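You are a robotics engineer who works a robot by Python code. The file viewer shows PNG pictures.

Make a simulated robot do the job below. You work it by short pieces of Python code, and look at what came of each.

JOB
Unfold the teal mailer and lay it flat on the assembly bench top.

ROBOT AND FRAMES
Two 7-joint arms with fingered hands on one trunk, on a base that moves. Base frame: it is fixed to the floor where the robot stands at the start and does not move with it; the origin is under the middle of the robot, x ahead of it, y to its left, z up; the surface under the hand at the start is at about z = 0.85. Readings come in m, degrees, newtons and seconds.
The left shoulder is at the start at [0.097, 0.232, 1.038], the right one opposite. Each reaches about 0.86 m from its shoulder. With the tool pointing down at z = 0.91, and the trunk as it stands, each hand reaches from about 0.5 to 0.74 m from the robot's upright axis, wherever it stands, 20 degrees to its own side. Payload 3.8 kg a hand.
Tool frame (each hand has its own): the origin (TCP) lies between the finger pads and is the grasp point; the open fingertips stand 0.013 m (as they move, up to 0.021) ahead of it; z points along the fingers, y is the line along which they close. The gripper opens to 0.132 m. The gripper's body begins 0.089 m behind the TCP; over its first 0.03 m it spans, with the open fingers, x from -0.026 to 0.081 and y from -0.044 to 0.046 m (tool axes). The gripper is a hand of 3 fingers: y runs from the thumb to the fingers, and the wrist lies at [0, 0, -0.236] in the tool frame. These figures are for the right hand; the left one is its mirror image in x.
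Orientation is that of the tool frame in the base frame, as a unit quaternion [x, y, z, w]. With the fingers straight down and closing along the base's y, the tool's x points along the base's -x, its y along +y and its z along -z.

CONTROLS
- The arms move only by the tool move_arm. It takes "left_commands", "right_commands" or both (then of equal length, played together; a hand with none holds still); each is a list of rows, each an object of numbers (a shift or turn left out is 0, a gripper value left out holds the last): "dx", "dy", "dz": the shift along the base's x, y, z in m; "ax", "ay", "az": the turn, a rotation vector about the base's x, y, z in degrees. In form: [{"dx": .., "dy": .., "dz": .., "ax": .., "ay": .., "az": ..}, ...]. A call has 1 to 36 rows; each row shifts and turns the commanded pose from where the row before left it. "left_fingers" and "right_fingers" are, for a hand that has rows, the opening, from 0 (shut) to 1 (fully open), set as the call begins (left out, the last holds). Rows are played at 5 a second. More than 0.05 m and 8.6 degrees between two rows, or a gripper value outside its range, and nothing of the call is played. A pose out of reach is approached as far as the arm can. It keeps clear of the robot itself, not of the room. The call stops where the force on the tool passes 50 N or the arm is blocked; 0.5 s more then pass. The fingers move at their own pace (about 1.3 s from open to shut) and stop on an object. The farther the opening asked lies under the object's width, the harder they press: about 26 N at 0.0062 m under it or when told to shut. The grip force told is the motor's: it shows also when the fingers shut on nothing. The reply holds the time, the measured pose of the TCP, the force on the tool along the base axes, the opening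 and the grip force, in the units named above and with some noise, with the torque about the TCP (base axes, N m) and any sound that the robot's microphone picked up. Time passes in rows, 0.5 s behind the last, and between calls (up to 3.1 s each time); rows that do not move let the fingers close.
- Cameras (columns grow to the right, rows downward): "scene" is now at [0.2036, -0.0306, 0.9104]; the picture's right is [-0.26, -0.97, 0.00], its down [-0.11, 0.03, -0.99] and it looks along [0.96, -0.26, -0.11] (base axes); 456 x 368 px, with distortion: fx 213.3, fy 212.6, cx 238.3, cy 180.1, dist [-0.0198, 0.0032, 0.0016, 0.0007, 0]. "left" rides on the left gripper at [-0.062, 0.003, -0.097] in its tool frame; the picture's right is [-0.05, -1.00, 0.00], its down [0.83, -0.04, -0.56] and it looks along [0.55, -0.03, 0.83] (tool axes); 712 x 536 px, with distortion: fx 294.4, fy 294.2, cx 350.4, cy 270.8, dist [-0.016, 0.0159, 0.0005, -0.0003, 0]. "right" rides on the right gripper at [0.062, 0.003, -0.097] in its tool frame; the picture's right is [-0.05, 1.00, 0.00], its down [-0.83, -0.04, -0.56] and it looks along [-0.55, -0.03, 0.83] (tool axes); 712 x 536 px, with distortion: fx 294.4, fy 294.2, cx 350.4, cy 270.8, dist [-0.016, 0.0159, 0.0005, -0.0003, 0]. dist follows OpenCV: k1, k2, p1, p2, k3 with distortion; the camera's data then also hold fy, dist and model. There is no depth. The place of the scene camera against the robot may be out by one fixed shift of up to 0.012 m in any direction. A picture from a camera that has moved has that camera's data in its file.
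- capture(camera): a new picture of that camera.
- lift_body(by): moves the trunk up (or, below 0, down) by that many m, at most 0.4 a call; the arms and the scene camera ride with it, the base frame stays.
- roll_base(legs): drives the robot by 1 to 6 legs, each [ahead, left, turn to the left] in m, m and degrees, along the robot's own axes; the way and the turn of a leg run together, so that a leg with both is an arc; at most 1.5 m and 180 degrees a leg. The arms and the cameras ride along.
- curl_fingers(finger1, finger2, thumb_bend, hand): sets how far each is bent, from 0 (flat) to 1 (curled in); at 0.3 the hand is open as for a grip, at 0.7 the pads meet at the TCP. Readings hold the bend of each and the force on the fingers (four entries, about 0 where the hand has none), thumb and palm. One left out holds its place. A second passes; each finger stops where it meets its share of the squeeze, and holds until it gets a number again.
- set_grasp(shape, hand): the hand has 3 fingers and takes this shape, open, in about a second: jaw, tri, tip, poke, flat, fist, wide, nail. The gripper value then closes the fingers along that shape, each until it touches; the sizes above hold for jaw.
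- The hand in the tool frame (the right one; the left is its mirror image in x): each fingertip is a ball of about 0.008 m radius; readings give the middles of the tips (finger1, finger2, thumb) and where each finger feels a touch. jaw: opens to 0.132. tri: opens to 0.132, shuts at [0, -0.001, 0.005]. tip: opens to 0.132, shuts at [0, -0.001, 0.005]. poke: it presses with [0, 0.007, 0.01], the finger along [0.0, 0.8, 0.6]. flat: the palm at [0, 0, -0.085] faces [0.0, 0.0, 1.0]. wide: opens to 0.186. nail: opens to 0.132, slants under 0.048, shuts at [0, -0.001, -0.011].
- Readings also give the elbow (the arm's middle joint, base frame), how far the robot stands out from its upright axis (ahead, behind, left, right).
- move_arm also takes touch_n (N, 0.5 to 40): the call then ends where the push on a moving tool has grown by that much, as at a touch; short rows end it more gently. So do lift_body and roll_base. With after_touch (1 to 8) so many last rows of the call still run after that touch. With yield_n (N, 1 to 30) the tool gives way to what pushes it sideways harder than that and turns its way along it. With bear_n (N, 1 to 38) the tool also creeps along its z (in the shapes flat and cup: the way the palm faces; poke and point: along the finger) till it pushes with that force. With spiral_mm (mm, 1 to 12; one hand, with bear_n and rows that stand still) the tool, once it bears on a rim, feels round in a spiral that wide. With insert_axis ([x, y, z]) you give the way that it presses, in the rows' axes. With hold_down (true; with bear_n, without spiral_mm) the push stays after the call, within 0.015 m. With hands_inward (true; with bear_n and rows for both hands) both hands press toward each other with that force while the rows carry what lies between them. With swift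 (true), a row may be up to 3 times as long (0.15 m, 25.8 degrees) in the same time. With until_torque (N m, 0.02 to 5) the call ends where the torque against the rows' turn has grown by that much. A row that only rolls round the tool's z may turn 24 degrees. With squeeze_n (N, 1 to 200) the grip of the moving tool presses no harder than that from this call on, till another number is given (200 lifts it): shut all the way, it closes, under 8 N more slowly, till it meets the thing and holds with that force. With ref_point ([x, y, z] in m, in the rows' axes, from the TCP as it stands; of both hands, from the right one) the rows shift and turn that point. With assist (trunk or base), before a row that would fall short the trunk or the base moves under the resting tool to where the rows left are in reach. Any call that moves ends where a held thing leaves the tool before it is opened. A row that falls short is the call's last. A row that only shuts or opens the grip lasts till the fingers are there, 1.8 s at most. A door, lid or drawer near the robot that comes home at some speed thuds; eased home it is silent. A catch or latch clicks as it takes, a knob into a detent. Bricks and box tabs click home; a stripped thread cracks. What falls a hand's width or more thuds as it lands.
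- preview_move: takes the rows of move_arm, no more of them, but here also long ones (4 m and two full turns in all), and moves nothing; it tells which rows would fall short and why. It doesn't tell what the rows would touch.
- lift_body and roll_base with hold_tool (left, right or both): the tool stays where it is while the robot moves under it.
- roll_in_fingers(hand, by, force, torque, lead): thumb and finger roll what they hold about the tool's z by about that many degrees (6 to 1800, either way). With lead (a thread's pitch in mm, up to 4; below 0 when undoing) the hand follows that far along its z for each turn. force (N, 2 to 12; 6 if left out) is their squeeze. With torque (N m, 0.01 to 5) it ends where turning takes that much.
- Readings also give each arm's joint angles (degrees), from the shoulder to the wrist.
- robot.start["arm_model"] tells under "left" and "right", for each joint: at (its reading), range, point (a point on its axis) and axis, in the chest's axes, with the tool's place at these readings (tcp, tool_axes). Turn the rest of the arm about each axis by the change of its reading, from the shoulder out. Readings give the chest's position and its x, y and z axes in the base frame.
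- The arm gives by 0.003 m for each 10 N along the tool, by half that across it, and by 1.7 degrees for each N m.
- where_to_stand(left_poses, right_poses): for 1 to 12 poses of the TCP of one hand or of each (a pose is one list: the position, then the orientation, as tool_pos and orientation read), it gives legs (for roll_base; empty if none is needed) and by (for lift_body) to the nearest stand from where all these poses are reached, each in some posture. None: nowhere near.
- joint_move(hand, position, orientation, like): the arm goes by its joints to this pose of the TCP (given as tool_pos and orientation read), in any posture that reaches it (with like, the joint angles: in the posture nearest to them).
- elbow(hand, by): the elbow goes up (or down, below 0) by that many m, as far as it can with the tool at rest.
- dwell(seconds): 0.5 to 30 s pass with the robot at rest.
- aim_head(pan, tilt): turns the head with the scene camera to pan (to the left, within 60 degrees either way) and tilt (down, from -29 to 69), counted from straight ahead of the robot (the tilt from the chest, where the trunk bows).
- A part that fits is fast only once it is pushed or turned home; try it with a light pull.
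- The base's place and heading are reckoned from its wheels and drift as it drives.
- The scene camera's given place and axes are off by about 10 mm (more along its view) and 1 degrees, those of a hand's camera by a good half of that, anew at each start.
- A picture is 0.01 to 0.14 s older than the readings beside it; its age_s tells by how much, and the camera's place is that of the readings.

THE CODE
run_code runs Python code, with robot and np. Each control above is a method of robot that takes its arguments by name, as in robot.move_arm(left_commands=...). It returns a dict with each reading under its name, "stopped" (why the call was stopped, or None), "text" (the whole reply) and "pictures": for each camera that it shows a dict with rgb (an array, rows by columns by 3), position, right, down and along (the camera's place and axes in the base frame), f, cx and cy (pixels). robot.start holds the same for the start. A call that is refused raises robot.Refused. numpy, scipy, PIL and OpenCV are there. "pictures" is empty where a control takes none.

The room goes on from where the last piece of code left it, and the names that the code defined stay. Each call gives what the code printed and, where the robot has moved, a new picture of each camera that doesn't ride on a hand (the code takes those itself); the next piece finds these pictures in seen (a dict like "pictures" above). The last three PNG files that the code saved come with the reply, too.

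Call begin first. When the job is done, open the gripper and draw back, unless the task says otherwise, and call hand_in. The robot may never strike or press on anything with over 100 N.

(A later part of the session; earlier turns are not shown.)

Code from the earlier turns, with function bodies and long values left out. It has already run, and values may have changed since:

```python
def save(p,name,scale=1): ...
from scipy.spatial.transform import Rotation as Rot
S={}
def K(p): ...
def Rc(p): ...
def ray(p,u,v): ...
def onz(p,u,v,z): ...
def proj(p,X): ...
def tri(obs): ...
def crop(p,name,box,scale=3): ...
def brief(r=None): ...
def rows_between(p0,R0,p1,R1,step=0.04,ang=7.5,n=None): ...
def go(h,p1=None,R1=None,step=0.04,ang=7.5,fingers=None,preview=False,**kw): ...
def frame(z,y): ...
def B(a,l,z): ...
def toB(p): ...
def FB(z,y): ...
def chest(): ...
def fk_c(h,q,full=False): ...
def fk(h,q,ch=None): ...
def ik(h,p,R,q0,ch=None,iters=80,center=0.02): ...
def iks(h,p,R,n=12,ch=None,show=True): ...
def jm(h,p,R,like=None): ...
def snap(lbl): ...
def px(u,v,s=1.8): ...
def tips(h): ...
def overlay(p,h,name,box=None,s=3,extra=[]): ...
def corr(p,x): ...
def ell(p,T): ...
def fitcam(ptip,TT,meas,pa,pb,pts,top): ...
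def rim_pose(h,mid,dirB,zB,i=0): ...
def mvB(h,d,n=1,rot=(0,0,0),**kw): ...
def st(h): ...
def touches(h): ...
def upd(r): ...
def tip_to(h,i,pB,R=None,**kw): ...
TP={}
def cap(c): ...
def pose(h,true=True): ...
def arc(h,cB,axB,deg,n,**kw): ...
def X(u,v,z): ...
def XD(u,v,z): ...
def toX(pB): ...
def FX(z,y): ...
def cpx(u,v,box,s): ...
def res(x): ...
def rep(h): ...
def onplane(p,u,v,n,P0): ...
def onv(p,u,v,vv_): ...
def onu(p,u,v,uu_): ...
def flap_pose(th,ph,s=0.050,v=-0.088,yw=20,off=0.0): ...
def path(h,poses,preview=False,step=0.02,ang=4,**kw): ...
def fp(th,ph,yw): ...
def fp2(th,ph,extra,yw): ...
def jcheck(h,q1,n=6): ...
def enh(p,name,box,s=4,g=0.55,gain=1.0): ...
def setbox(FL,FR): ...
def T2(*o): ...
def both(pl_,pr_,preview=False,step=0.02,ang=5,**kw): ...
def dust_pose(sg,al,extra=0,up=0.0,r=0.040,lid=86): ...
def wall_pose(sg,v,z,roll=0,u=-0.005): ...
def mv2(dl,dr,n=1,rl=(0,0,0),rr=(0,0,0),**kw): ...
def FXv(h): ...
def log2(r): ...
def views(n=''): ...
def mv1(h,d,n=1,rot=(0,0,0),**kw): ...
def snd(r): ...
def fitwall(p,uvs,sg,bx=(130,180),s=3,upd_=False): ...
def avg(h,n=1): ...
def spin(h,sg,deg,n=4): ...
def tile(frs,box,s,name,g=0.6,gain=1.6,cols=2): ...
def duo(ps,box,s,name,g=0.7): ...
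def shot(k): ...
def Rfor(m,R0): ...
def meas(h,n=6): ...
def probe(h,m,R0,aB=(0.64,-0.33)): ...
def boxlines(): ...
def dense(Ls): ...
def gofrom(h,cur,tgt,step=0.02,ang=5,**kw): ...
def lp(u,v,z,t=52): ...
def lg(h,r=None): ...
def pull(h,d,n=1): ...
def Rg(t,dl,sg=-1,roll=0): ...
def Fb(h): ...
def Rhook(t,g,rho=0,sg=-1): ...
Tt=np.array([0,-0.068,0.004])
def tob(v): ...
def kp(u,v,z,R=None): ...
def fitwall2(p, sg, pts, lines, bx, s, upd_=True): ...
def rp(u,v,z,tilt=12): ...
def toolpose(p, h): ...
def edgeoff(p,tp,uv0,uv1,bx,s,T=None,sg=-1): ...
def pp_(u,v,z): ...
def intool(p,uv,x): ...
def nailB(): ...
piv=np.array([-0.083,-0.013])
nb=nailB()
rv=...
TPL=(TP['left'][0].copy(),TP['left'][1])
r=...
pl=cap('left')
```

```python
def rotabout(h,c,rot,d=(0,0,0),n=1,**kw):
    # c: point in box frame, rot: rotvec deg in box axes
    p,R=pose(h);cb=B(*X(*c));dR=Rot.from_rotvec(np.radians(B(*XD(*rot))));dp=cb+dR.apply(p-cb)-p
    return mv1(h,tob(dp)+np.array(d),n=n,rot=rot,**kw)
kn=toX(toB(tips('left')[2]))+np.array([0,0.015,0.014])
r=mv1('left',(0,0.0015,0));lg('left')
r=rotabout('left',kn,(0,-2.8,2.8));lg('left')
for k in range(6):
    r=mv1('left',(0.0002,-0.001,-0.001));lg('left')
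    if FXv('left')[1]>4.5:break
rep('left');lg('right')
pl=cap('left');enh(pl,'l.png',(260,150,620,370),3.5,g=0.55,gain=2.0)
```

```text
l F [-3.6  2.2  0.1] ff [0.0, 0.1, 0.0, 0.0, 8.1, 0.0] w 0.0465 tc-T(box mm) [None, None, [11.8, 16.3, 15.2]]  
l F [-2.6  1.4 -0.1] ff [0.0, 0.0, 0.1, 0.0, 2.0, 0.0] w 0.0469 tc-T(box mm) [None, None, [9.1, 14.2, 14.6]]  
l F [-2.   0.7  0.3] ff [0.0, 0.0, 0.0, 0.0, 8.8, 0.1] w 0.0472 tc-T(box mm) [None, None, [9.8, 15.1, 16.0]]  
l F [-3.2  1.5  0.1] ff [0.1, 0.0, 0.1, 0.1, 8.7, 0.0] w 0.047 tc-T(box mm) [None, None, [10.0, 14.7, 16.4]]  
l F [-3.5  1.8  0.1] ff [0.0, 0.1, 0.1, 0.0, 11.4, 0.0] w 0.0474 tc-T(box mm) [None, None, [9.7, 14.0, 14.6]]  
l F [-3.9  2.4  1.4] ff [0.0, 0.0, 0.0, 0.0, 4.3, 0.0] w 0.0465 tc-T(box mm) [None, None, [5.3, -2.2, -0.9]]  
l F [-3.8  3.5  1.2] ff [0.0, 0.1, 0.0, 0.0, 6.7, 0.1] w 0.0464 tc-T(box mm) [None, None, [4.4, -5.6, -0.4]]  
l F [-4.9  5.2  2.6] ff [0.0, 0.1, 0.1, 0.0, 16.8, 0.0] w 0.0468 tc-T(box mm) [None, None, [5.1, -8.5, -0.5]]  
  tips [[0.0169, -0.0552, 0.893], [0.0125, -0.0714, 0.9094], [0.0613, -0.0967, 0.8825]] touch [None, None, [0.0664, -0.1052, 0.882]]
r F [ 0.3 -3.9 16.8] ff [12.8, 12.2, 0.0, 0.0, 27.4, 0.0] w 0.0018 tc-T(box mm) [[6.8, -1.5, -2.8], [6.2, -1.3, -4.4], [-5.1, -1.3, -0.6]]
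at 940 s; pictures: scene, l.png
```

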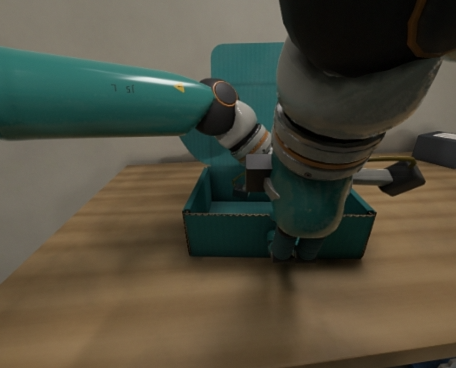

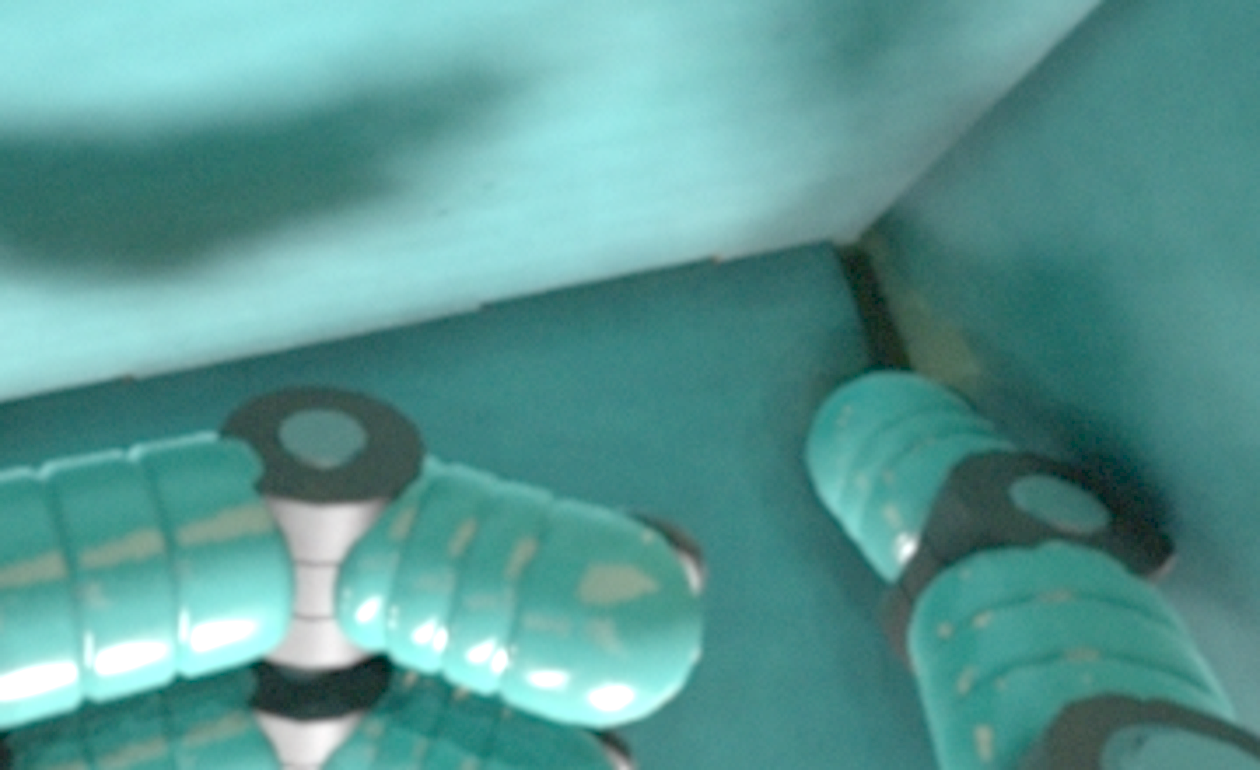

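```python
piv=np.mean([toX(t) for t in touches('right')],0);nb=nailB();rv=(nb-piv)[:2];e=rv/np.linalg.norm(rv);print(piv,nb,np.degrees(np.arctan2(-e[1],e[0])))
for k in range(4):
    r=mv1('left',(-0.0018,0,0));lg('left')
frames=[]
for k in range(10):
    F=FXv('left')
    r=mv1('left',(-0.002*e[0],-0.002*e[1],np.clip(0.0003*F[2],-0.001,0.001)));lg('left',r);print('      R',FXv('right'),S['right_finger forces'])
    frames.append(cap('left'))
    if r['stopped'] or snd(r) or S['left_finger forces'][4]<0.8 or np.linalg.norm(FXv('left'))>20:break
tile(frames[-2:],(360,170,620,370),2.4,'l.png',g=0.55,gain=2.0)
```

```text
[-0.0894 -0.0146  0.8963] [ 0.0663 -0.1064  0.8825] 30.537082848950455
l F [-2.7  4.2  1.7] ff [0.0, 0.0, 0.0, 0.0, 4.9, 0.0] w 0.0472 tc-T(box mm) [None, None, [3.5, -8.3, -1.1]]  
l F [-1.6  4.   1.6] ff [0.0, 0.0, 0.0, 0.0, 3.2, 0.0] w 0.0477 tc-T(box mm) [None, None, [3.8, -9.2, -0.9]]  
l F [-0.   2.3  1.5] ff [0.0, 0.1, 0.0, 0.0, 2.6, 0.1] w 0.0483 tc-T(box mm) [None, None, [3.1, -9.9, -1.5]]  
l F [1.  3.3 1.1] ff [0.1, 0.0, 0.0, 0.1, 3.3, 0.0] w 0.049 tc-T(box mm) [None, None, [2.5, -10.0, -1.3]]  
l F [2.4 1.2 1.1] ff [0.1, 0.1, 0.0, 0.0, 3.7, 0.0] w 0.0499 tc-T(box mm) [None, None, [3.3, -8.9, -1.1]]  []
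      R [-3.2 -1.8 16.8] [14.0, 11.8, 0.1, 0.0, 24.8, 0.1]
l F [ 3.2 -0.2  1. ] ff [0.0, 0.0, 0.0, 0.0, 3.4, 0.0] w 0.0504 tc-T(box mm) [None, None, [5.7, -8.9, 0.4]]  []
      R [-3.  -1.8 16.7] [13.8, 11.8, 0.0, 0.0, 24.1, 0.0]
l F [ 4.  -0.6  0.9] ff [0.0, 0.0, 0.0, 0.1, 3.8, 0.1] w 0.0515 tc-T(box mm) [None, None, [5.2, -10.2, -0.9]]  []
      R [-4.4 -1.6 16.5] [14.2, 12.0, 0.0, 0.0, 24.1, 0.0]
l F [ 4.6 -1.3  1. ] ff [0.0, 0.0, 0.1, 0.0, 5.2, 0.1] w 0.0519 tc-T(box mm) [None, None, [7.5, -9.3, -0.5]]  []
      R [-5.2 -1.4 16.5] [14.5, 12.2, 0.0, 0.0, 23.9, 0.0]
l F [ 0.4  0.2 -0. ] ff [0.1, 0.0, 0.1, 0.0, 0.4, 0.0] w 0.0473 tc-T(box mm) [None, None, [5.6, -10.5, -2.0]]  []
      R [-3.8 -1.6 16.2] [14.3, 12.2, 0.0, 0.0, 24.6, 0.0]
at 947 s; pictures: scene, l.png
```

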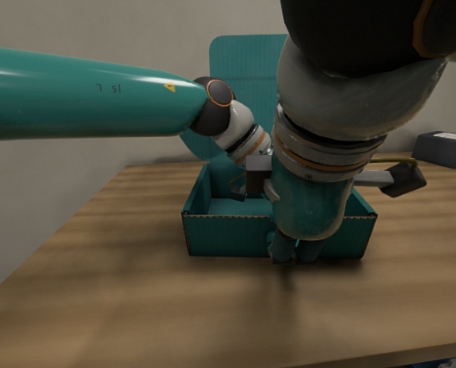

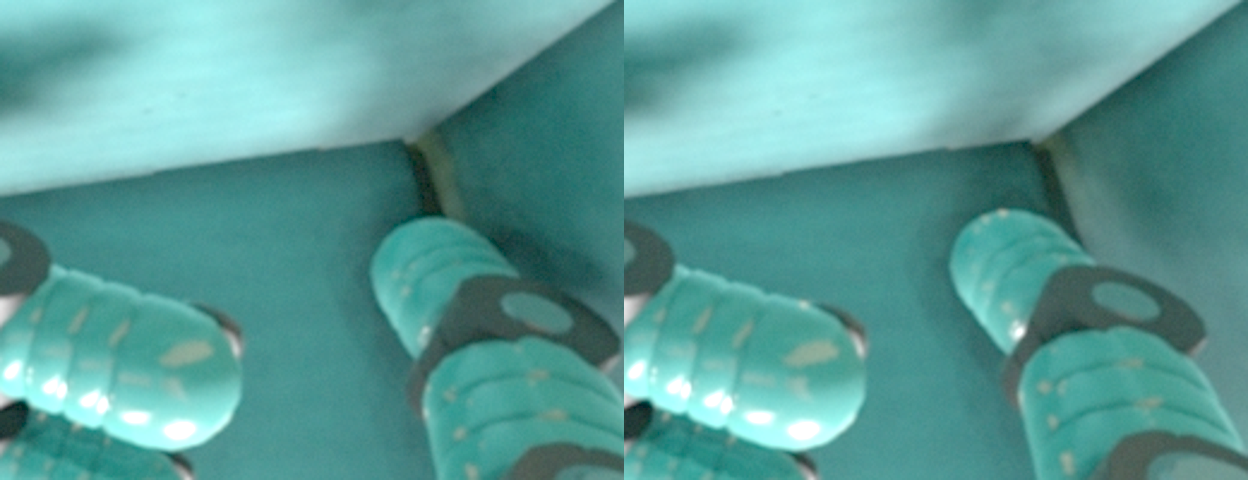

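```python
r=mv1('left',(0.006,0.0015,0));lg('left')
for k in range(12):
    r=mv1('left',(0.0015,-0.0003,0))
    if FXv('left')[0]<-2.8:break
lg('left');rep('left')
for k in range(10):
    r=mv1('left',(0.0003,-0.0012,0.0003*(-1)**k));lg('left')
    if FXv('left')[1]>4.5:break
rep('left');lg('right')
pl=cap('left');enh(pl,'l.png',(260,150,620,370),3.5,g=0.55,gain=2.0)
```

```text
l F [0.5 0.1 0. ] ff [0.0, 0.1, 0.1, 0.1, 0.1, 0.0] w 0.0477 tc-T(box mm) [None, None, None]  
l F [-3.5  2.1 -0.6] ff [0.1, 0.0, 0.1, 0.0, 3.3, 0.1] w 0.0465 tc-T(box mm) [None, None, [10.3, 16.6, 14.8]]  
  tips [[0.0158, -0.0511, 0.8938], [0.0114, -0.0673, 0.9101], [0.0593, -0.0931, 0.8823]] touch [None, None, [0.0697, -0.0765, 0.8971]]
l F [-3.6  2.9 -0.3] ff [0.0, 0.0, 0.1, 0.1, 6.5, 0.1] w 0.0459 tc-T(box mm) [None, None, [11.2, 14.0, 14.8]]  
l F [-4.4  3.2 -0.2] ff [0.0, 0.0, 0.0, 0.0, 12.9, 0.1] w 0.0458 tc-T(box mm) [None, None, [11.7, 15.1, 14.7]]  
l F [-5.   3.9  0.1] ff [0.1, 0.0, 0.1, 0.1, 6.0, 0.1] w 0.0455 tc-T(box mm) [None, None, [9.3, 14.3, 14.3]]  
l F [-5.8  4.3 -0.1] ff [0.1, 0.0, 0.0, 0.0, 16.4, 0.0] w 0.0455 tc-T(box mm) [None, None, [10.8, 13.5, 16.2]]  
l F [-6.5  5.7 -0.1] ff [0.0, 0.1, 0.0, 0.0, 19.3, 0.0] w 0.0455 tc-T(box mm) [None, None, [11.7, 14.5, 14.8]]  
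  tips [[0.0189, -0.0557, 0.8931], [0.0146, -0.072, 0.9094], [0.0604, -0.0962, 0.8805]] touch [None, None, [0.072, -0.0818, 0.8953]]
r F [ 2.6 -1.7 14.9] ff [12.8, 10.2, 0.0, 0.0, 27.8, 0.1] w 0.0017 tc-T(box mm) [[5.9, -2.2, -2.5], [5.8, -2.0, -3.0], [-4.8, -1.3, -0.4]]
at 956 s; pictures: scene, l.png
```

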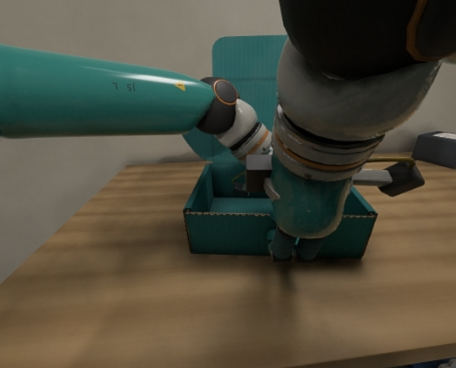

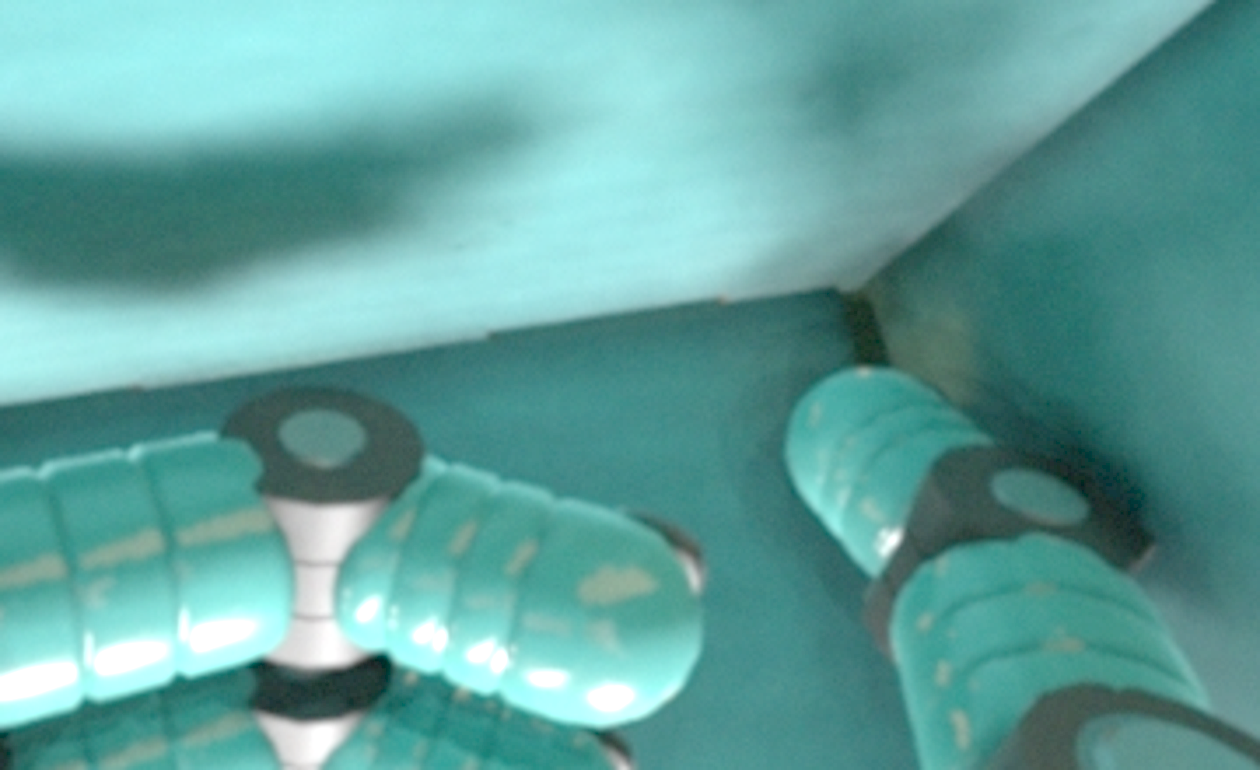

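```python
r=upd(robot.move_arm(right_commands=[{}]*3,right_fingers=0.0,squeeze_n=15));lg('right',r)
r=mv1('right',(0.003,0,-0.002));lg('right');lg('left')
def servo(h,Ft,gain=0.0004,lim=0.002,mask=(1,1,1)):
    F=FXv(h);d=np.clip((F-np.array(Ft))*gain,-lim,lim)*np.array(mask);return d
for k in range(8):
    d=servo('left',(-3,6,0),mask=(1,1,0));d[2]=0.0012*(-1)**(k+1)
    r=mv1('left',d);lg('left')
rep('left');lg('right')
pl=cap('left');enh(pl,'l.png',(260,150,620,370),3.5,g=0.55,gain=2.0)
```

```text
r F [ 1.9 -1.6 14.1] ff [8.0, 5.3, 0.0, 0.0, 16.2, 0.0] w 0.0015 tc-T(box mm) [[6.7, -0.6, -0.6], [5.8, -0.5, -0.2], [-3.9, 0.1, -0.5]]  []
r F [-2.2 -1.5 16. ] ff [9.8, 5.6, 0.0, 0.0, 15.8, 0.0] w 0.0012 tc-T(box mm) [[6.7, -1.9, -1.7], [6.1, 0.4, 0.7], [-3.7, 0.1, 0.0]]  
l F [-3.5  2.7 -1.2] ff [0.0, 0.1, 0.1, 0.1, 10.8, 0.1] w 0.046 tc-T(box mm) [None, None, [11.3, 15.1, 15.0]]  
l F [-2.1  0.9 -0.6] ff [0.0, 0.0, 0.0, 0.1, 1.5, 0.1] w 0.047 tc-T(box mm) [None, None, [4.6, -3.1, -0.5]]  
l F [-3.7  3.4 -0.7] ff [0.0, 0.1, 0.0, 0.0, 15.3, 0.0] w 0.0468 tc-T(box mm) [None, None, [11.4, 14.8, 13.6]]  
l F [-3.9  4.3 -0.4] ff [0.1, 0.0, 0.1, 0.1, 14.9, 0.0] w 0.0469 tc-T(box mm) [None, None, [4.3, -9.9, -1.2]]  
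l F [-2.9  3.8 -0.1] ff [0.1, 0.0, 0.0, 0.1, 4.7, 0.0] w 0.0465 tc-T(box mm) [None, None, [2.9, -8.1, -0.6]]  
l F [-2.2  3.7  0.3] ff [0.0, 0.1, 0.0, 0.1, 4.7, 0.0] w 0.0465 tc-T(box mm) [None, None, [3.2, -6.9, -0.9]]  
l F [-2.6  4.7  0.3] ff [0.1, 0.0, 0.0, 0.0, 6.9, 0.0] w 0.0464 tc-T(box mm) [None, None, [2.5, -10.0, -1.0]]  
l F [-3.7  4.9  0.7] ff [0.1, 0.0, 0.0, 0.0, 13.5, 0.1] w 0.0468 tc-T(box mm) [None, None, [4.4, -9.6, -0.9]]  
l F [-3.4  5.7  0.6] ff [0.0, 0.0, 0.1, 0.0, 6.5, 0.0] w 0.046 tc-T(box mm) [None, None, [3.6, -7.5, -0.9]]  
  tips [[0.0187, -0.062, 0.8928], [0.0145, -0.0783, 0.9091], [0.0621, -0.1037, 0.881]] touch [None, None, [0.0658, -0.1113, 0.8801]]
r F [ 1.8 -2.1 15.3] ff [9.3, 5.8, 0.1, 0.0, 18.4, 0.1] w 0.0019 tc-T(box mm) [[6.2, -1.1, -2.4], [5.8, -1.3, -0.6], [-4.3, -0.6, -0.4]]
at 964 s; pictures: scene, l.png
```

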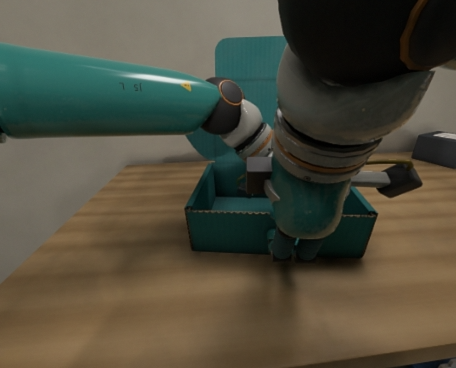

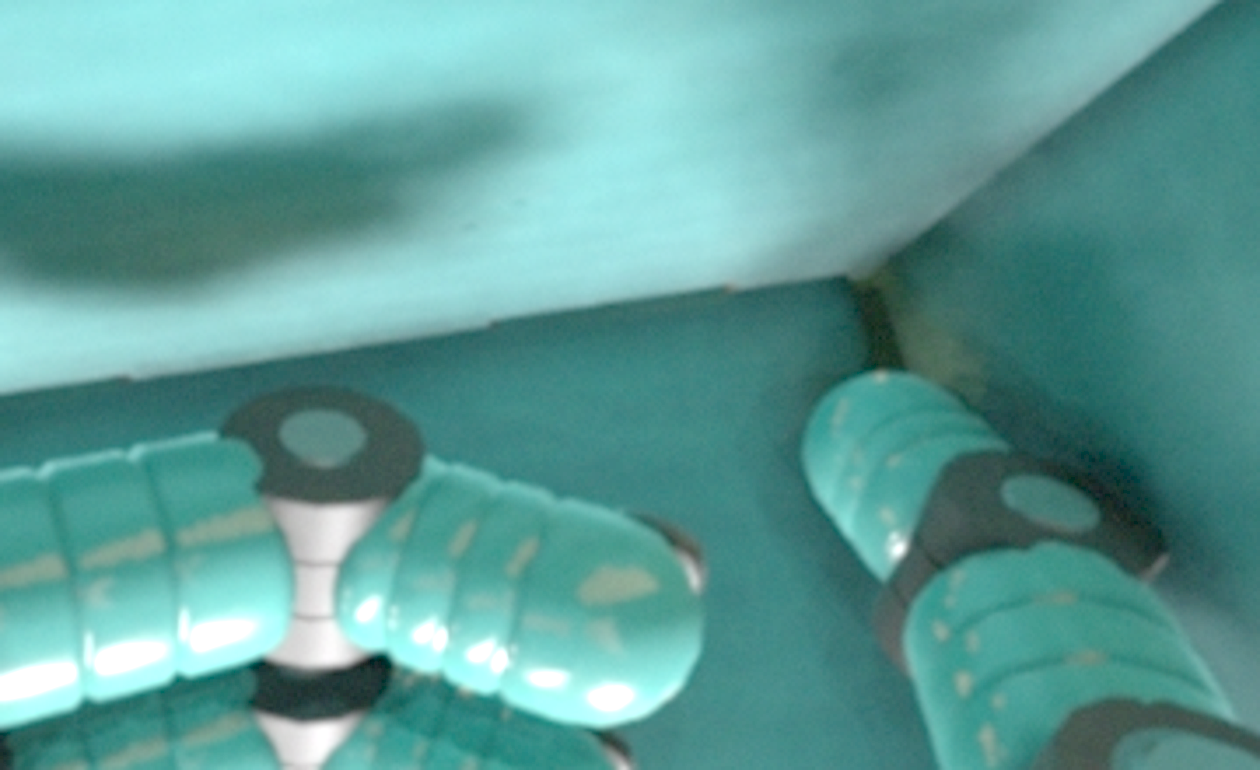

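```python
def L2(r=None):
    lg('left',r);print('     thumb',S['left_fingertips'][2],S['left_bend'][2],'g',S['left_grip_force'],'| R',FXv('right'),S['right_finger forces'][:2],S['right_finger forces'][4])
for b in [0.42,0.50,0.58]:
    r=upd(robot.curl_fingers(hand='left',thumb_bend=b));L2(r)
    if S['left_finger forces'][4]<1:break
    for k in range(3):
        ey=S['left_fingertips'][2][1]+0.0645
        if ey<0.0015:break
        r=mv1('right',(min(0.003,ey),0,-0.0005));L2(r)
pl=cap('left');enh(pl,'l.png',(260,150,620,370),3.5,g=0.55,gain=2.0)
```

```text
l F [-4.5  4.3 -0.5] ff [0.0, 0.0, 0.0, 0.1, 32.0, 0.1] w 0.0465 tc-T(box mm) [None, None, [5.2, -9.9, -1.0]]  []
     thumb [-0.0001, -0.0665, 0.0038] 0.33 g 16.0 | R [ 2.1 -2.2 15.9] [10.2, 5.1] 19.5
l F [1.  1.4 0.2] ff [0.0, 0.0, 0.0, 0.0, 31.8, 0.0] w 0.0435 tc-T(box mm) [None, None, [4.6, -10.4, -2.1]]  []
     thumb [0.0002, -0.0601, 0.0071] 0.33 g 15.6 | R [-0.  -2.6 16.8] [10.8, 6.4] 17.4
l F [ 4.6 -1.2 -0.7] ff [0.1, 0.0, 0.0, 0.0, 31.8, 0.0] w 0.0435 tc-T(box mm) [None, None, [4.4, -10.4, -1.7]]  []
     thumb [0.0002, -0.0601, 0.0071] 0.32 g 15.9 | R [-6.4 -2.4 16. ] [11.8, 8.5] 16.0
l F [ 7.  -2.4 -1.1] ff [0.0, 0.1, 0.0, 0.0, 27.8, 0.0] w 0.0435 tc-T(box mm) [None, None, [4.5, -9.9, -2.0]]  []
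     thumb [0.0002, -0.0601, 0.0071] 0.32 g 13.6 | R [-10.4  -0.8  17.9] [14.2, 8.9] 14.9
l F [ 8.5 -3.5 -1.6] ff [0.0, 0.0, 0.0, 0.0, 25.5, 0.0] w 0.0435 tc-T(box mm) [None, None, [4.2, -10.2, -2.6]]  []
     thumb [0.0002, -0.0601, 0.0071] 0.32 g 12.3 | R [-13.5  -0.3  18.3] [15.8, 9.6] 14.1
l F [ 3.1 -1.2 -1.4] ff [0.1, 0.0, 0.1, 0.1, 10.6, 0.0] w 0.0469 tc-T(box mm) [None, None, [12.3, 15.2, 15.1]]  []
     thumb [0.0001, -0.0676, 0.0029] 0.33 g 4.8 | R [-9.1 -0.3 16.8] [12.0, 8.3] 15.5
at 969 s; pictures: scene, l.png
```

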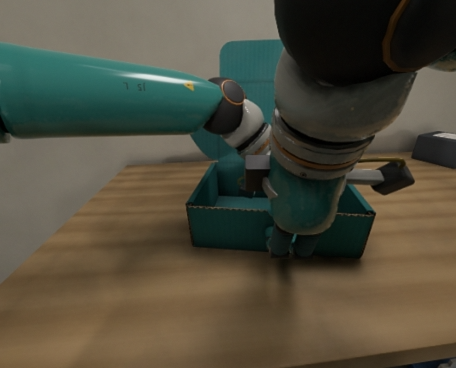

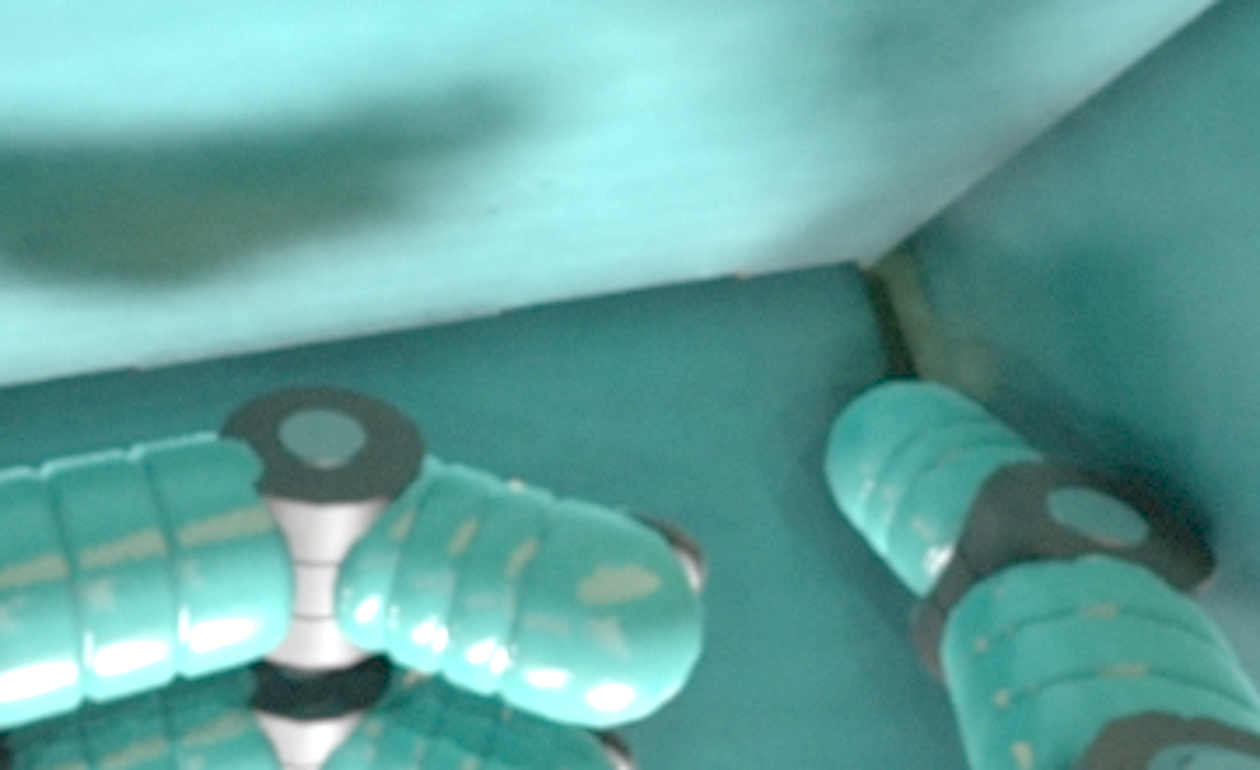

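```python
r=upd(robot.curl_fingers(hand='left',thumb_bend=1.0));L2(r)
piv=np.mean([toX(t) for t in touches('right') if t is not None],0);nb=nailB();rv=(nb-piv)[:2];e=rv/np.linalg.norm(rv);print(piv,nb,np.degrees(np.arctan2(-e[1],e[0])))
frames=[]
for k in range(10):
    F=FXv('left')
    r=mv1('left',(-0.0025*e[0],-0.0025*e[1],np.clip(0.0003*F[2],-0.001,0.001)));L2(r)
    frames.append(cap('left'))
    if r['stopped'] or snd(r) or S['left_finger forces'][4]<2 or np.linalg.norm(FXv('left'))>22:break
tile(frames[-2:],(360,170,620,370),2.4,'l.png',g=0.55,gain=2.0)
```

```text
l F [ 4.3 -0.3  0.2] ff [0.1, 0.1, 0.0, 0.0, 11.6, 0.1] w 0.0461 tc-T(box mm) [None, None, [5.4, -9.9, -2.8]]  []
     thumb [0.0005, -0.0658, 0.003] 0.33 g 6.0 | R [-6.   0.3 16.2] [11.7, 8.0] 15.8
[-0.0801 -0.0142  0.8927] [ 0.0685 -0.1146  0.8827] 34.05957871889269
l F [ 7.3 -2.2  0.5] ff [0.0, 0.0, 0.1, 0.1, 7.1, 0.1] w 0.0461 tc-T(box mm) [None, None, [4.9, -11.0, -2.2]]  []
     thumb [0.0005, -0.0658, 0.003] 0.34 g 3.6 | R [-7.   0.5 16.8] [12.0, 7.9] 15.1
l F [ 8.5 -3.6  0.7] ff [0.0, 0.0, 0.1, 0.1, 8.2, 0.1] w 0.0479 tc-T(box mm) [None, None, [6.2, -9.9, -0.3]]  []
     thumb [-0.0001, -0.0686, 0.0043] 0.34 g 3.8 | R [-8.1  0.8 16.6] [11.9, 8.0] 14.2
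l F [ 3.9 -0.8  0.1] ff [0.0, 0.0, 0.1, 0.0, 0.3, 0.1] w 0.0425 tc-T(box mm) [None, None, [4.2, -11.1, -2.1]]  []
     thumb [0.0, -0.0592, 0.0057] 0.34 g 0.3 | R [-7.1  0.6 15.3] [11.3, 7.3] 16.6
at 973 s; pictures: scene, l.png
```

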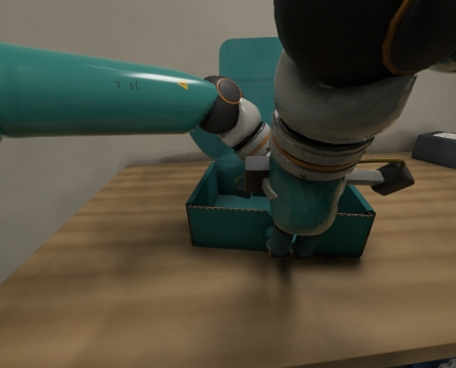

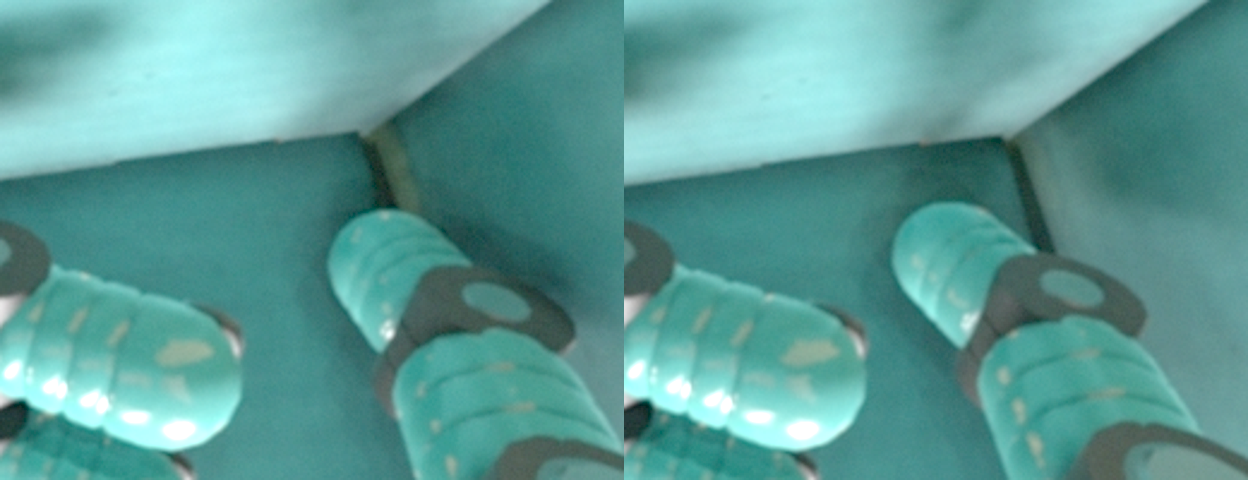

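```python
r=mv1('left',(-0.012,0.02,0.03),n=2)
r=mv1('right',(0,0,0.008),n=2);lg('right')
r=upd(robot.move_arm(right_commands=[{}]*4,right_fingers=0.2,squeeze_n=200));lg('right',r)
r=mv1('right',(-0.012,-0.01,0.05),n=2);lg('right')
r=mv1('right',(-0.0,-0.08,0.03),n=2)
r=mv1('left',(-0.01,0.05,0.08),n=3)
r=upd(robot.move_arm(left_commands=[{}]*6,left_fingers=0.3));lg('left',r)
pl=cap('left');pr=cap('right');save(pl,'l.png',1.6);save(pr,'r.png',1.6)
```

```text
r F [-6.3  4.9  0.7] ff [9.1, 6.8, 0.0, 0.1, 15.8, 0.1] w 0.0 tc-T(box mm) [[6.7, 0.8, -0.8], [5.1, -1.5, -1.9], [-4.7, -0.8, -1.2]]  
r F [-9.2  4.5 -4.2] ff [0.1, 0.0, 0.0, 0.0, 0.0, 0.0] w 0.0287 tc-T(box mm) [None, None, [7.2, -4.0, 60.9]]  []
r F [-4.6  0.1 -1.3] ff [0.0, 0.0, 0.0, 0.0, 0.0, 0.1] w 0.027 tc-T(box mm) [None, None, [9.7, -1.4, 1.0]]  
l F [-0.1 -0.2  0.2] ff [0.0, 0.0, 0.1, 0.0, 0.0, 0.0] w 0.04 tc-T(box mm) [None, None, None]  []
at 984 s; pictures: scene, l.png, r.png
```

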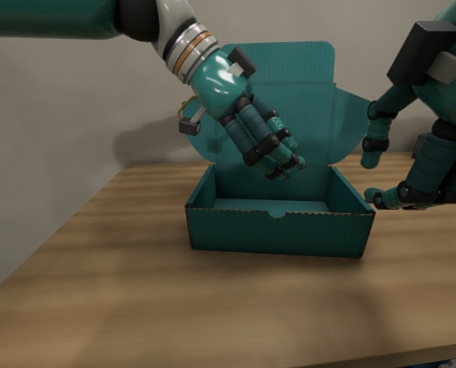

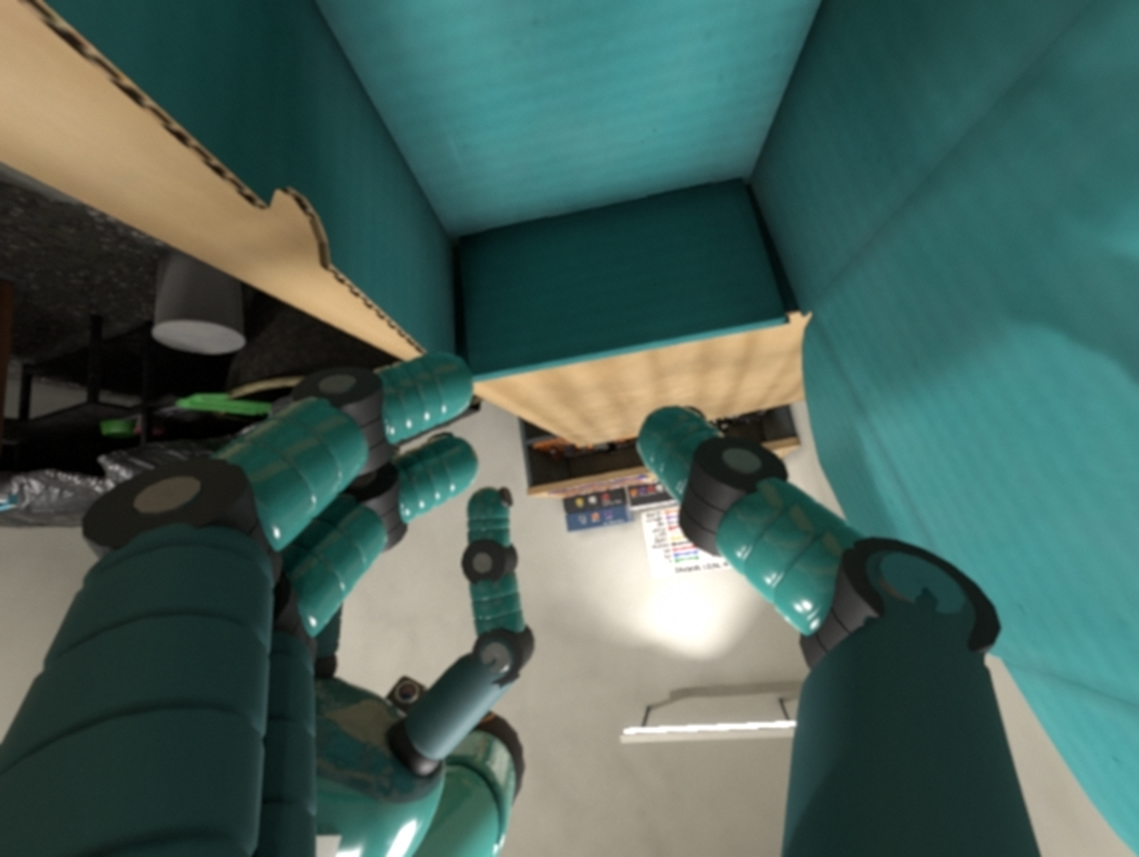

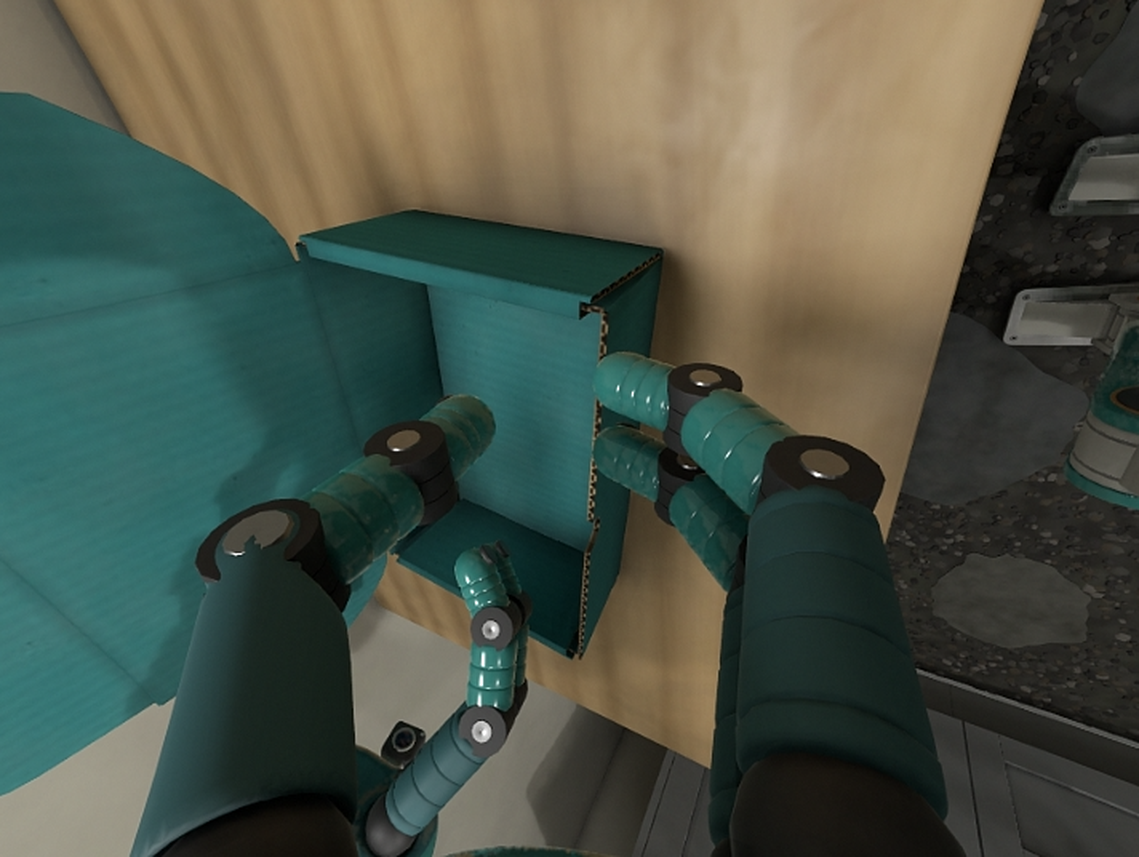

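```python
P=[toB(onz(pr,*px(u,v,1.6),0.925)) for u,v in[(590,303),(300,237),(574,657),(400,560)]];print(np.round(P,4))
setbox(P[2],P[0]);print([np.round(toX(a),4) for a in P])
r=mv1('right',(0.0,-0.08,0.03),n=2)
RV=FX([0,0,-1],[-1,0,0])
go('left',B(*X(-0.03,0.02,1.02)),RV)
upd(robot.set_grasp(shape='wide',hand='left'));upd(robot.move_arm(left_commands=[{}]*5,left_fingers=0.5));print(S['left_fingertips'])
go('left',B(*X(0.0,0.0,0.97)),RV)
pl=cap('left');overlay(pl,'left','l.png',s=1.6,extra=dense(boxlines()))
```

```text
[[ 0.6494 -0.2009  0.925 ]
 [ 0.8034 -0.2278  0.925 ]
 [ 0.6863  0.0264  0.925 ]
 [ 0.8382  0.0051  0.925 ]]
box [ 0.7423 -0.0994] -9.22744037956543 L 0.2302895019340004
[array([-0.0755, -0.1151,  0.925 ]), array([ 0.0808, -0.117 ,  0.925 ]), array([-0.0755,  0.1151,  0.925 ]), array([0.0778, 0.1185, 0.925 ])]
left stop None pos [ 0.6726 -0.2539  1.0205] err [-0.0009  0.0001  0.0005] aerr 0.2 F [-0.1, -0.6, -0.1] w 0.04 0.0
[[-0.0123, 0.0536, 0.0058], [0.0121, 0.0536, 0.006], [-0.0004, -0.0547, 0.0042]]
left stop None pos [ 0.6912 -0.2838  0.9725] err [-0.0016  0.0007  0.0025] aerr 0.2 F [-0.1, -0.3, 0.6] w 0.0893 0.1
at 992 s; pictures: scene, l.png
```

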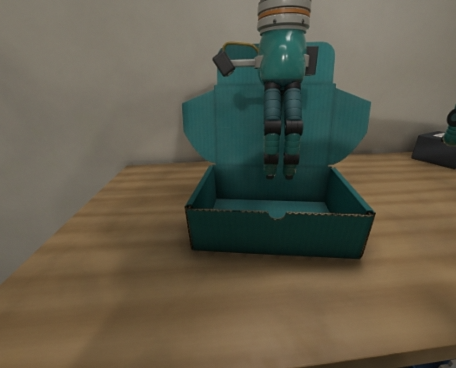

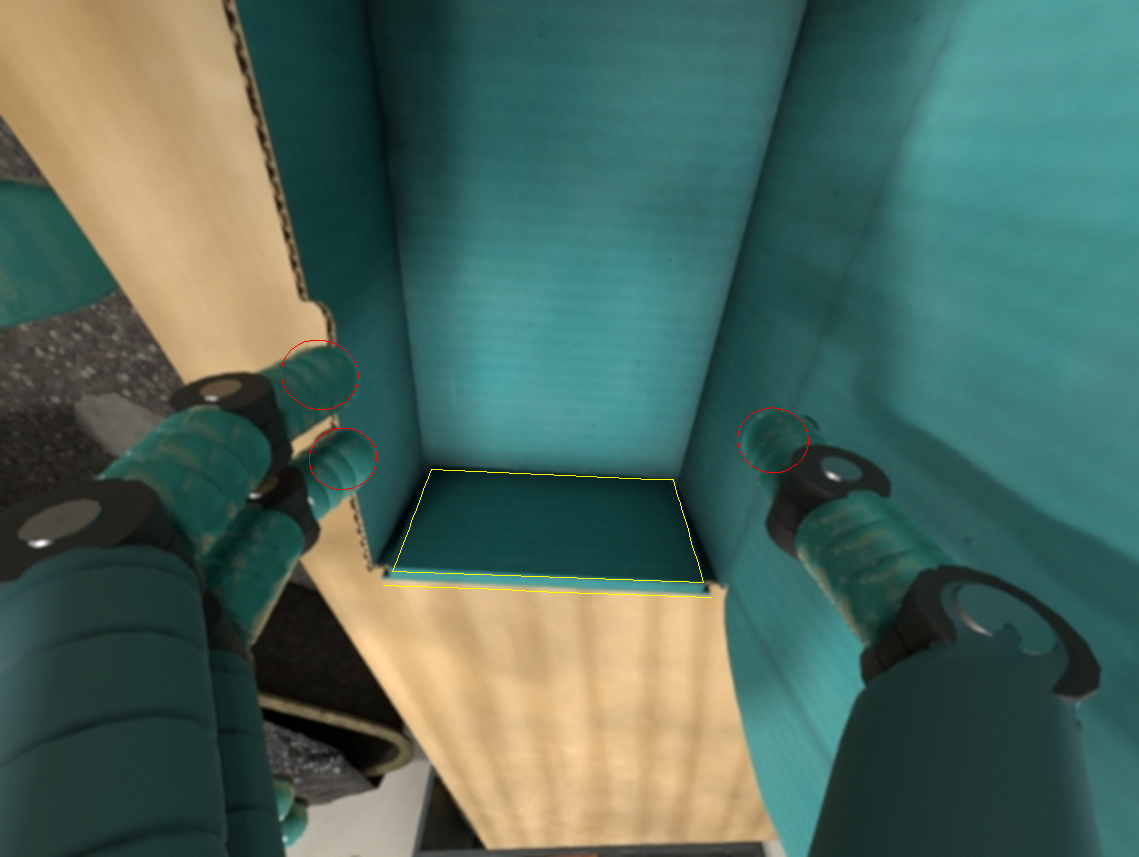

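```python
go('left',B(*X(0.0,0.035,0.908)),RV,touch_n=3)
path('right',[wall_pose(-1,0.16,1.0,u=-0.03),wall_pose(-1,0.115,0.945,u=-0.02)],touch_n=3)
fr=[cap('right')]
for o in [0.66,0.74,0.82,0.9,1.0]:
    r=upd(robot.move_arm(left_commands=[{}]*4,left_fingers=o));lg('left',r);print('   ',S['left_fingertips'],S['left_grip_force']);fr.append(cap('right'))
    if r['stopped']:break
save(fr[-1],'r.png',1.6)
```

```text
left stop None pos [ 0.7079 -0.2557  0.9107] err [ 0.0009 -0.0032  0.0027] aerr 0.5 F [0.5, -0.3, 0.2] w 0.0893 0.0
  err [-0.0024  0.0032  0.0031] aerr 0.4 [73.2, 57.0, -53.2, 100.0, -96.2, 98.2, 154.8]
right stop None B [ 0.7041 -0.2052  0.9518] F [-0.6  0.5 -0.3] ff [0.0, 0.0, 0.0, 0.0, 0.1, 0.0] w 0.0253 {}
l F [-0.7 -0.1  0.6] ff [1.9, 0.7, 0.0, 0.1, 2.8, 0.1] w 0.1233 tc-T(box mm) [[-7.7, 1.5, 1.0], [-8.5, 1.5, -0.3], [9.9, -0.3, -0.2]]  []
    [[-0.0114, 0.0689, 0.0063], [0.012, 0.069, 0.0056], [0.0, -0.0684, 0.0051]] 0.0
l F [ 1.4 -0.1  3.7] ff [20.2, 10.5, 0.0, 0.0, 28.7, 0.1] w 0.1286 tc-T(box mm) [[-7.5, 1.9, -4.0], [-8.3, 0.8, -0.1], [11.2, -0.4, 18.6]]  []
    [[-0.0115, 0.0754, 0.0061], [0.0122, 0.0758, 0.0045], [0.0002, -0.0625, 0.006]] 0.1
l F [-0.4 -0.  10.1] ff [31.3, 11.0, 0.1, 0.1, 39.5, 0.0] w 0.1299 tc-T(box mm) [[-7.2, 0.3, -4.7], [-7.4, 1.4, 1.7], [9.8, -1.1, 1.4]]  []
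    [[-0.0126, 0.0722, 0.0083], [0.0125, 0.0737, -0.002], [0.0003, -0.0686, 0.0039]] 0.1
l F [-1.7  0.3  7.3] ff [32.2, 17.9, 0.0, 0.0, 50.6, 0.0] w 0.14 tc-T(box mm) [[-7.3, 0.7, -4.2], [-7.2, 4.4, -4.2], [8.7, 0.5, 11.4]]  []
    [[-0.0121, 0.0701, 0.0089], [0.0119, 0.0701, 0.0094], [0.0004, -0.0733, 0.0025]] 0.0
l F [0.6 0.4 5.3] ff [0.0, 0.1, 0.0, 0.1, 0.0, 0.0] w 0.1856 tc-T(box mm) [None, None, None]  []
    [[-0.0117, 0.0982, -0.009], [0.0119, 0.1019, -0.0116], [0.0, -0.1031, -0.0158]] 0.1
at 1030 s; pictures: scene, r.png
```

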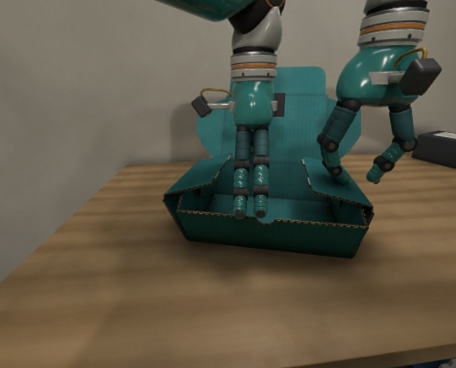

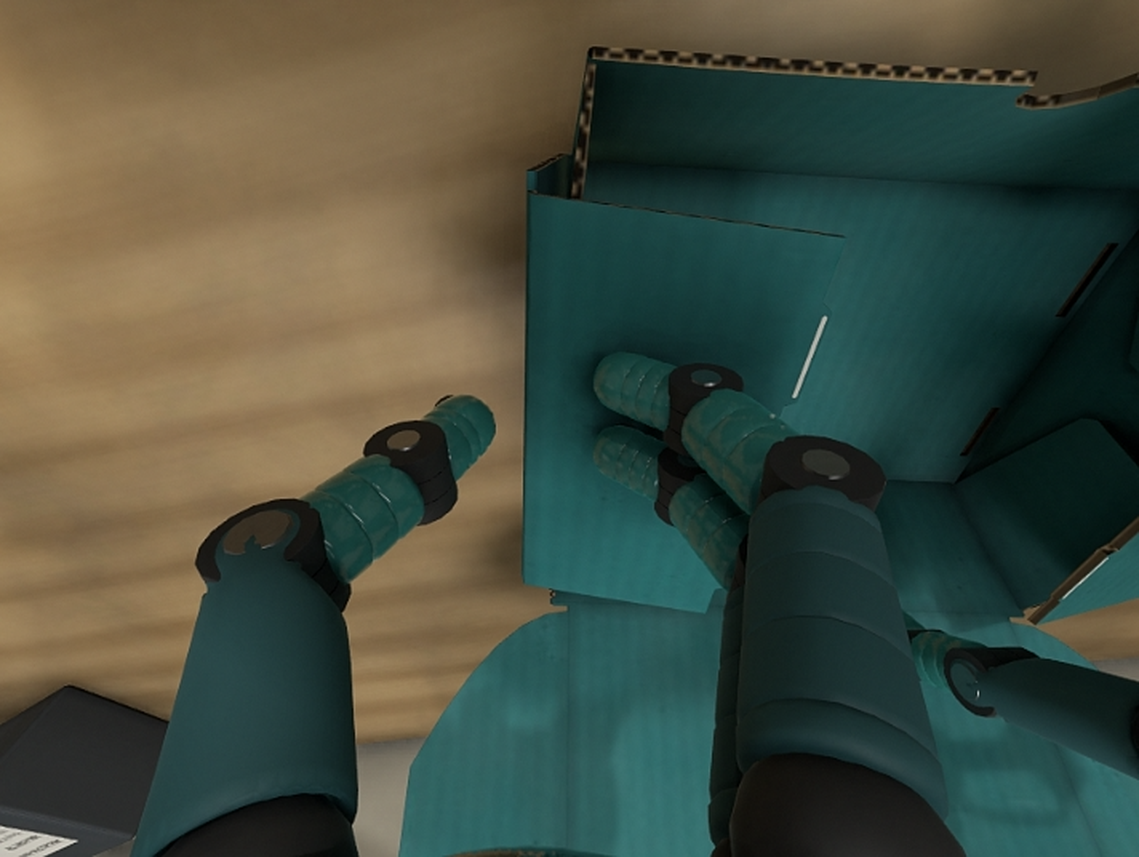

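```python
print(r['text'][:1500])
pl=cap('left');ps=cap('scene');save(pl,'l.png',1.6);enh(ps,'s.png',(130,40,420,290),4,g=0.7,gain=1.3)
```

```text
clock: 1029.6
left_tool_pos: [0.7045, -0.254, 0.9211]
left_orientation: [-0.542, 0.84, 0.019, -0.015]
left_wrist_force: [0.4, 0.3, -0.7]
left_mean force: [0.69, 0.14, 5.33]
left_moment: [0.0, 0.0, 0.0]
left_grip_width: 0.1856
left_grip_force: 0.1
left_shape: wide
left_bend: [0.04, 0.03, 0.0]
left_finger forces: [0.0, 0.1, 0.0, 0.1, 0.0, 0.0]
left_fingertips: [[-0.0117, 0.0982, -0.009], [0.0119, 0.1019, -0.0116], [0.0, -0.1031, -0.0158]]
left_joint angles: [102.1, 13.2, -86.3, 52.0, -77.9, 82.2, 48.3]
left_elbow: [0.6014, 0.0146, 1.2003]
right_tool_pos: [0.6285, -0.3773, 0.9519]
right_orientation: [0.205, 0.979, 0.002, 0.001]
right_wrist_force: [0.3, 0.3, 0.1]
right_mean force: [0.02, -0.05, -0.05]
right_moment: [-0.04, 0.04, -0.01]
right_grip_width: 0.0256
right_grip_force: 0.0
right_shape: jaw
right_bend: [0.62, 0.62, 0.63]
right_finger forces: [0.1, 0.1, 0.0, 0.0, 0.0, 0.0]
right_fingertips: [[0.0123, 0.021, 0.0042], [-0.0123, 0.0209, 0.0054], [0.0, -0.022, 0.0055]]
right_joint angles: [73.2, 57.1, -53.1, 100.0, -96.2, 98.2, 154.8]
right_elbow: [0.3882, -0.5486, 1.1474]
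left joints allow a turn about the tool's z of: [220.0, -120.0]
trunk travel left (down, up): [-0.476, 0.005]
robot x, y, heading: [0.2241, -0.0557, -14.9]
stands out: [0.63, 0.28, 0.31, 0.509]
chest position: [0.2131, -0.0535, 1.1787]
chest axes: [[0.9566, -0.2506, -0.1489], [0.2534, 0.9674, 0.0], [0.144, -0.0377, 0.9889]]
head pan, tilt: [-5.9, 25.0]
at 1030 s; pictures: l.png, s.png
```

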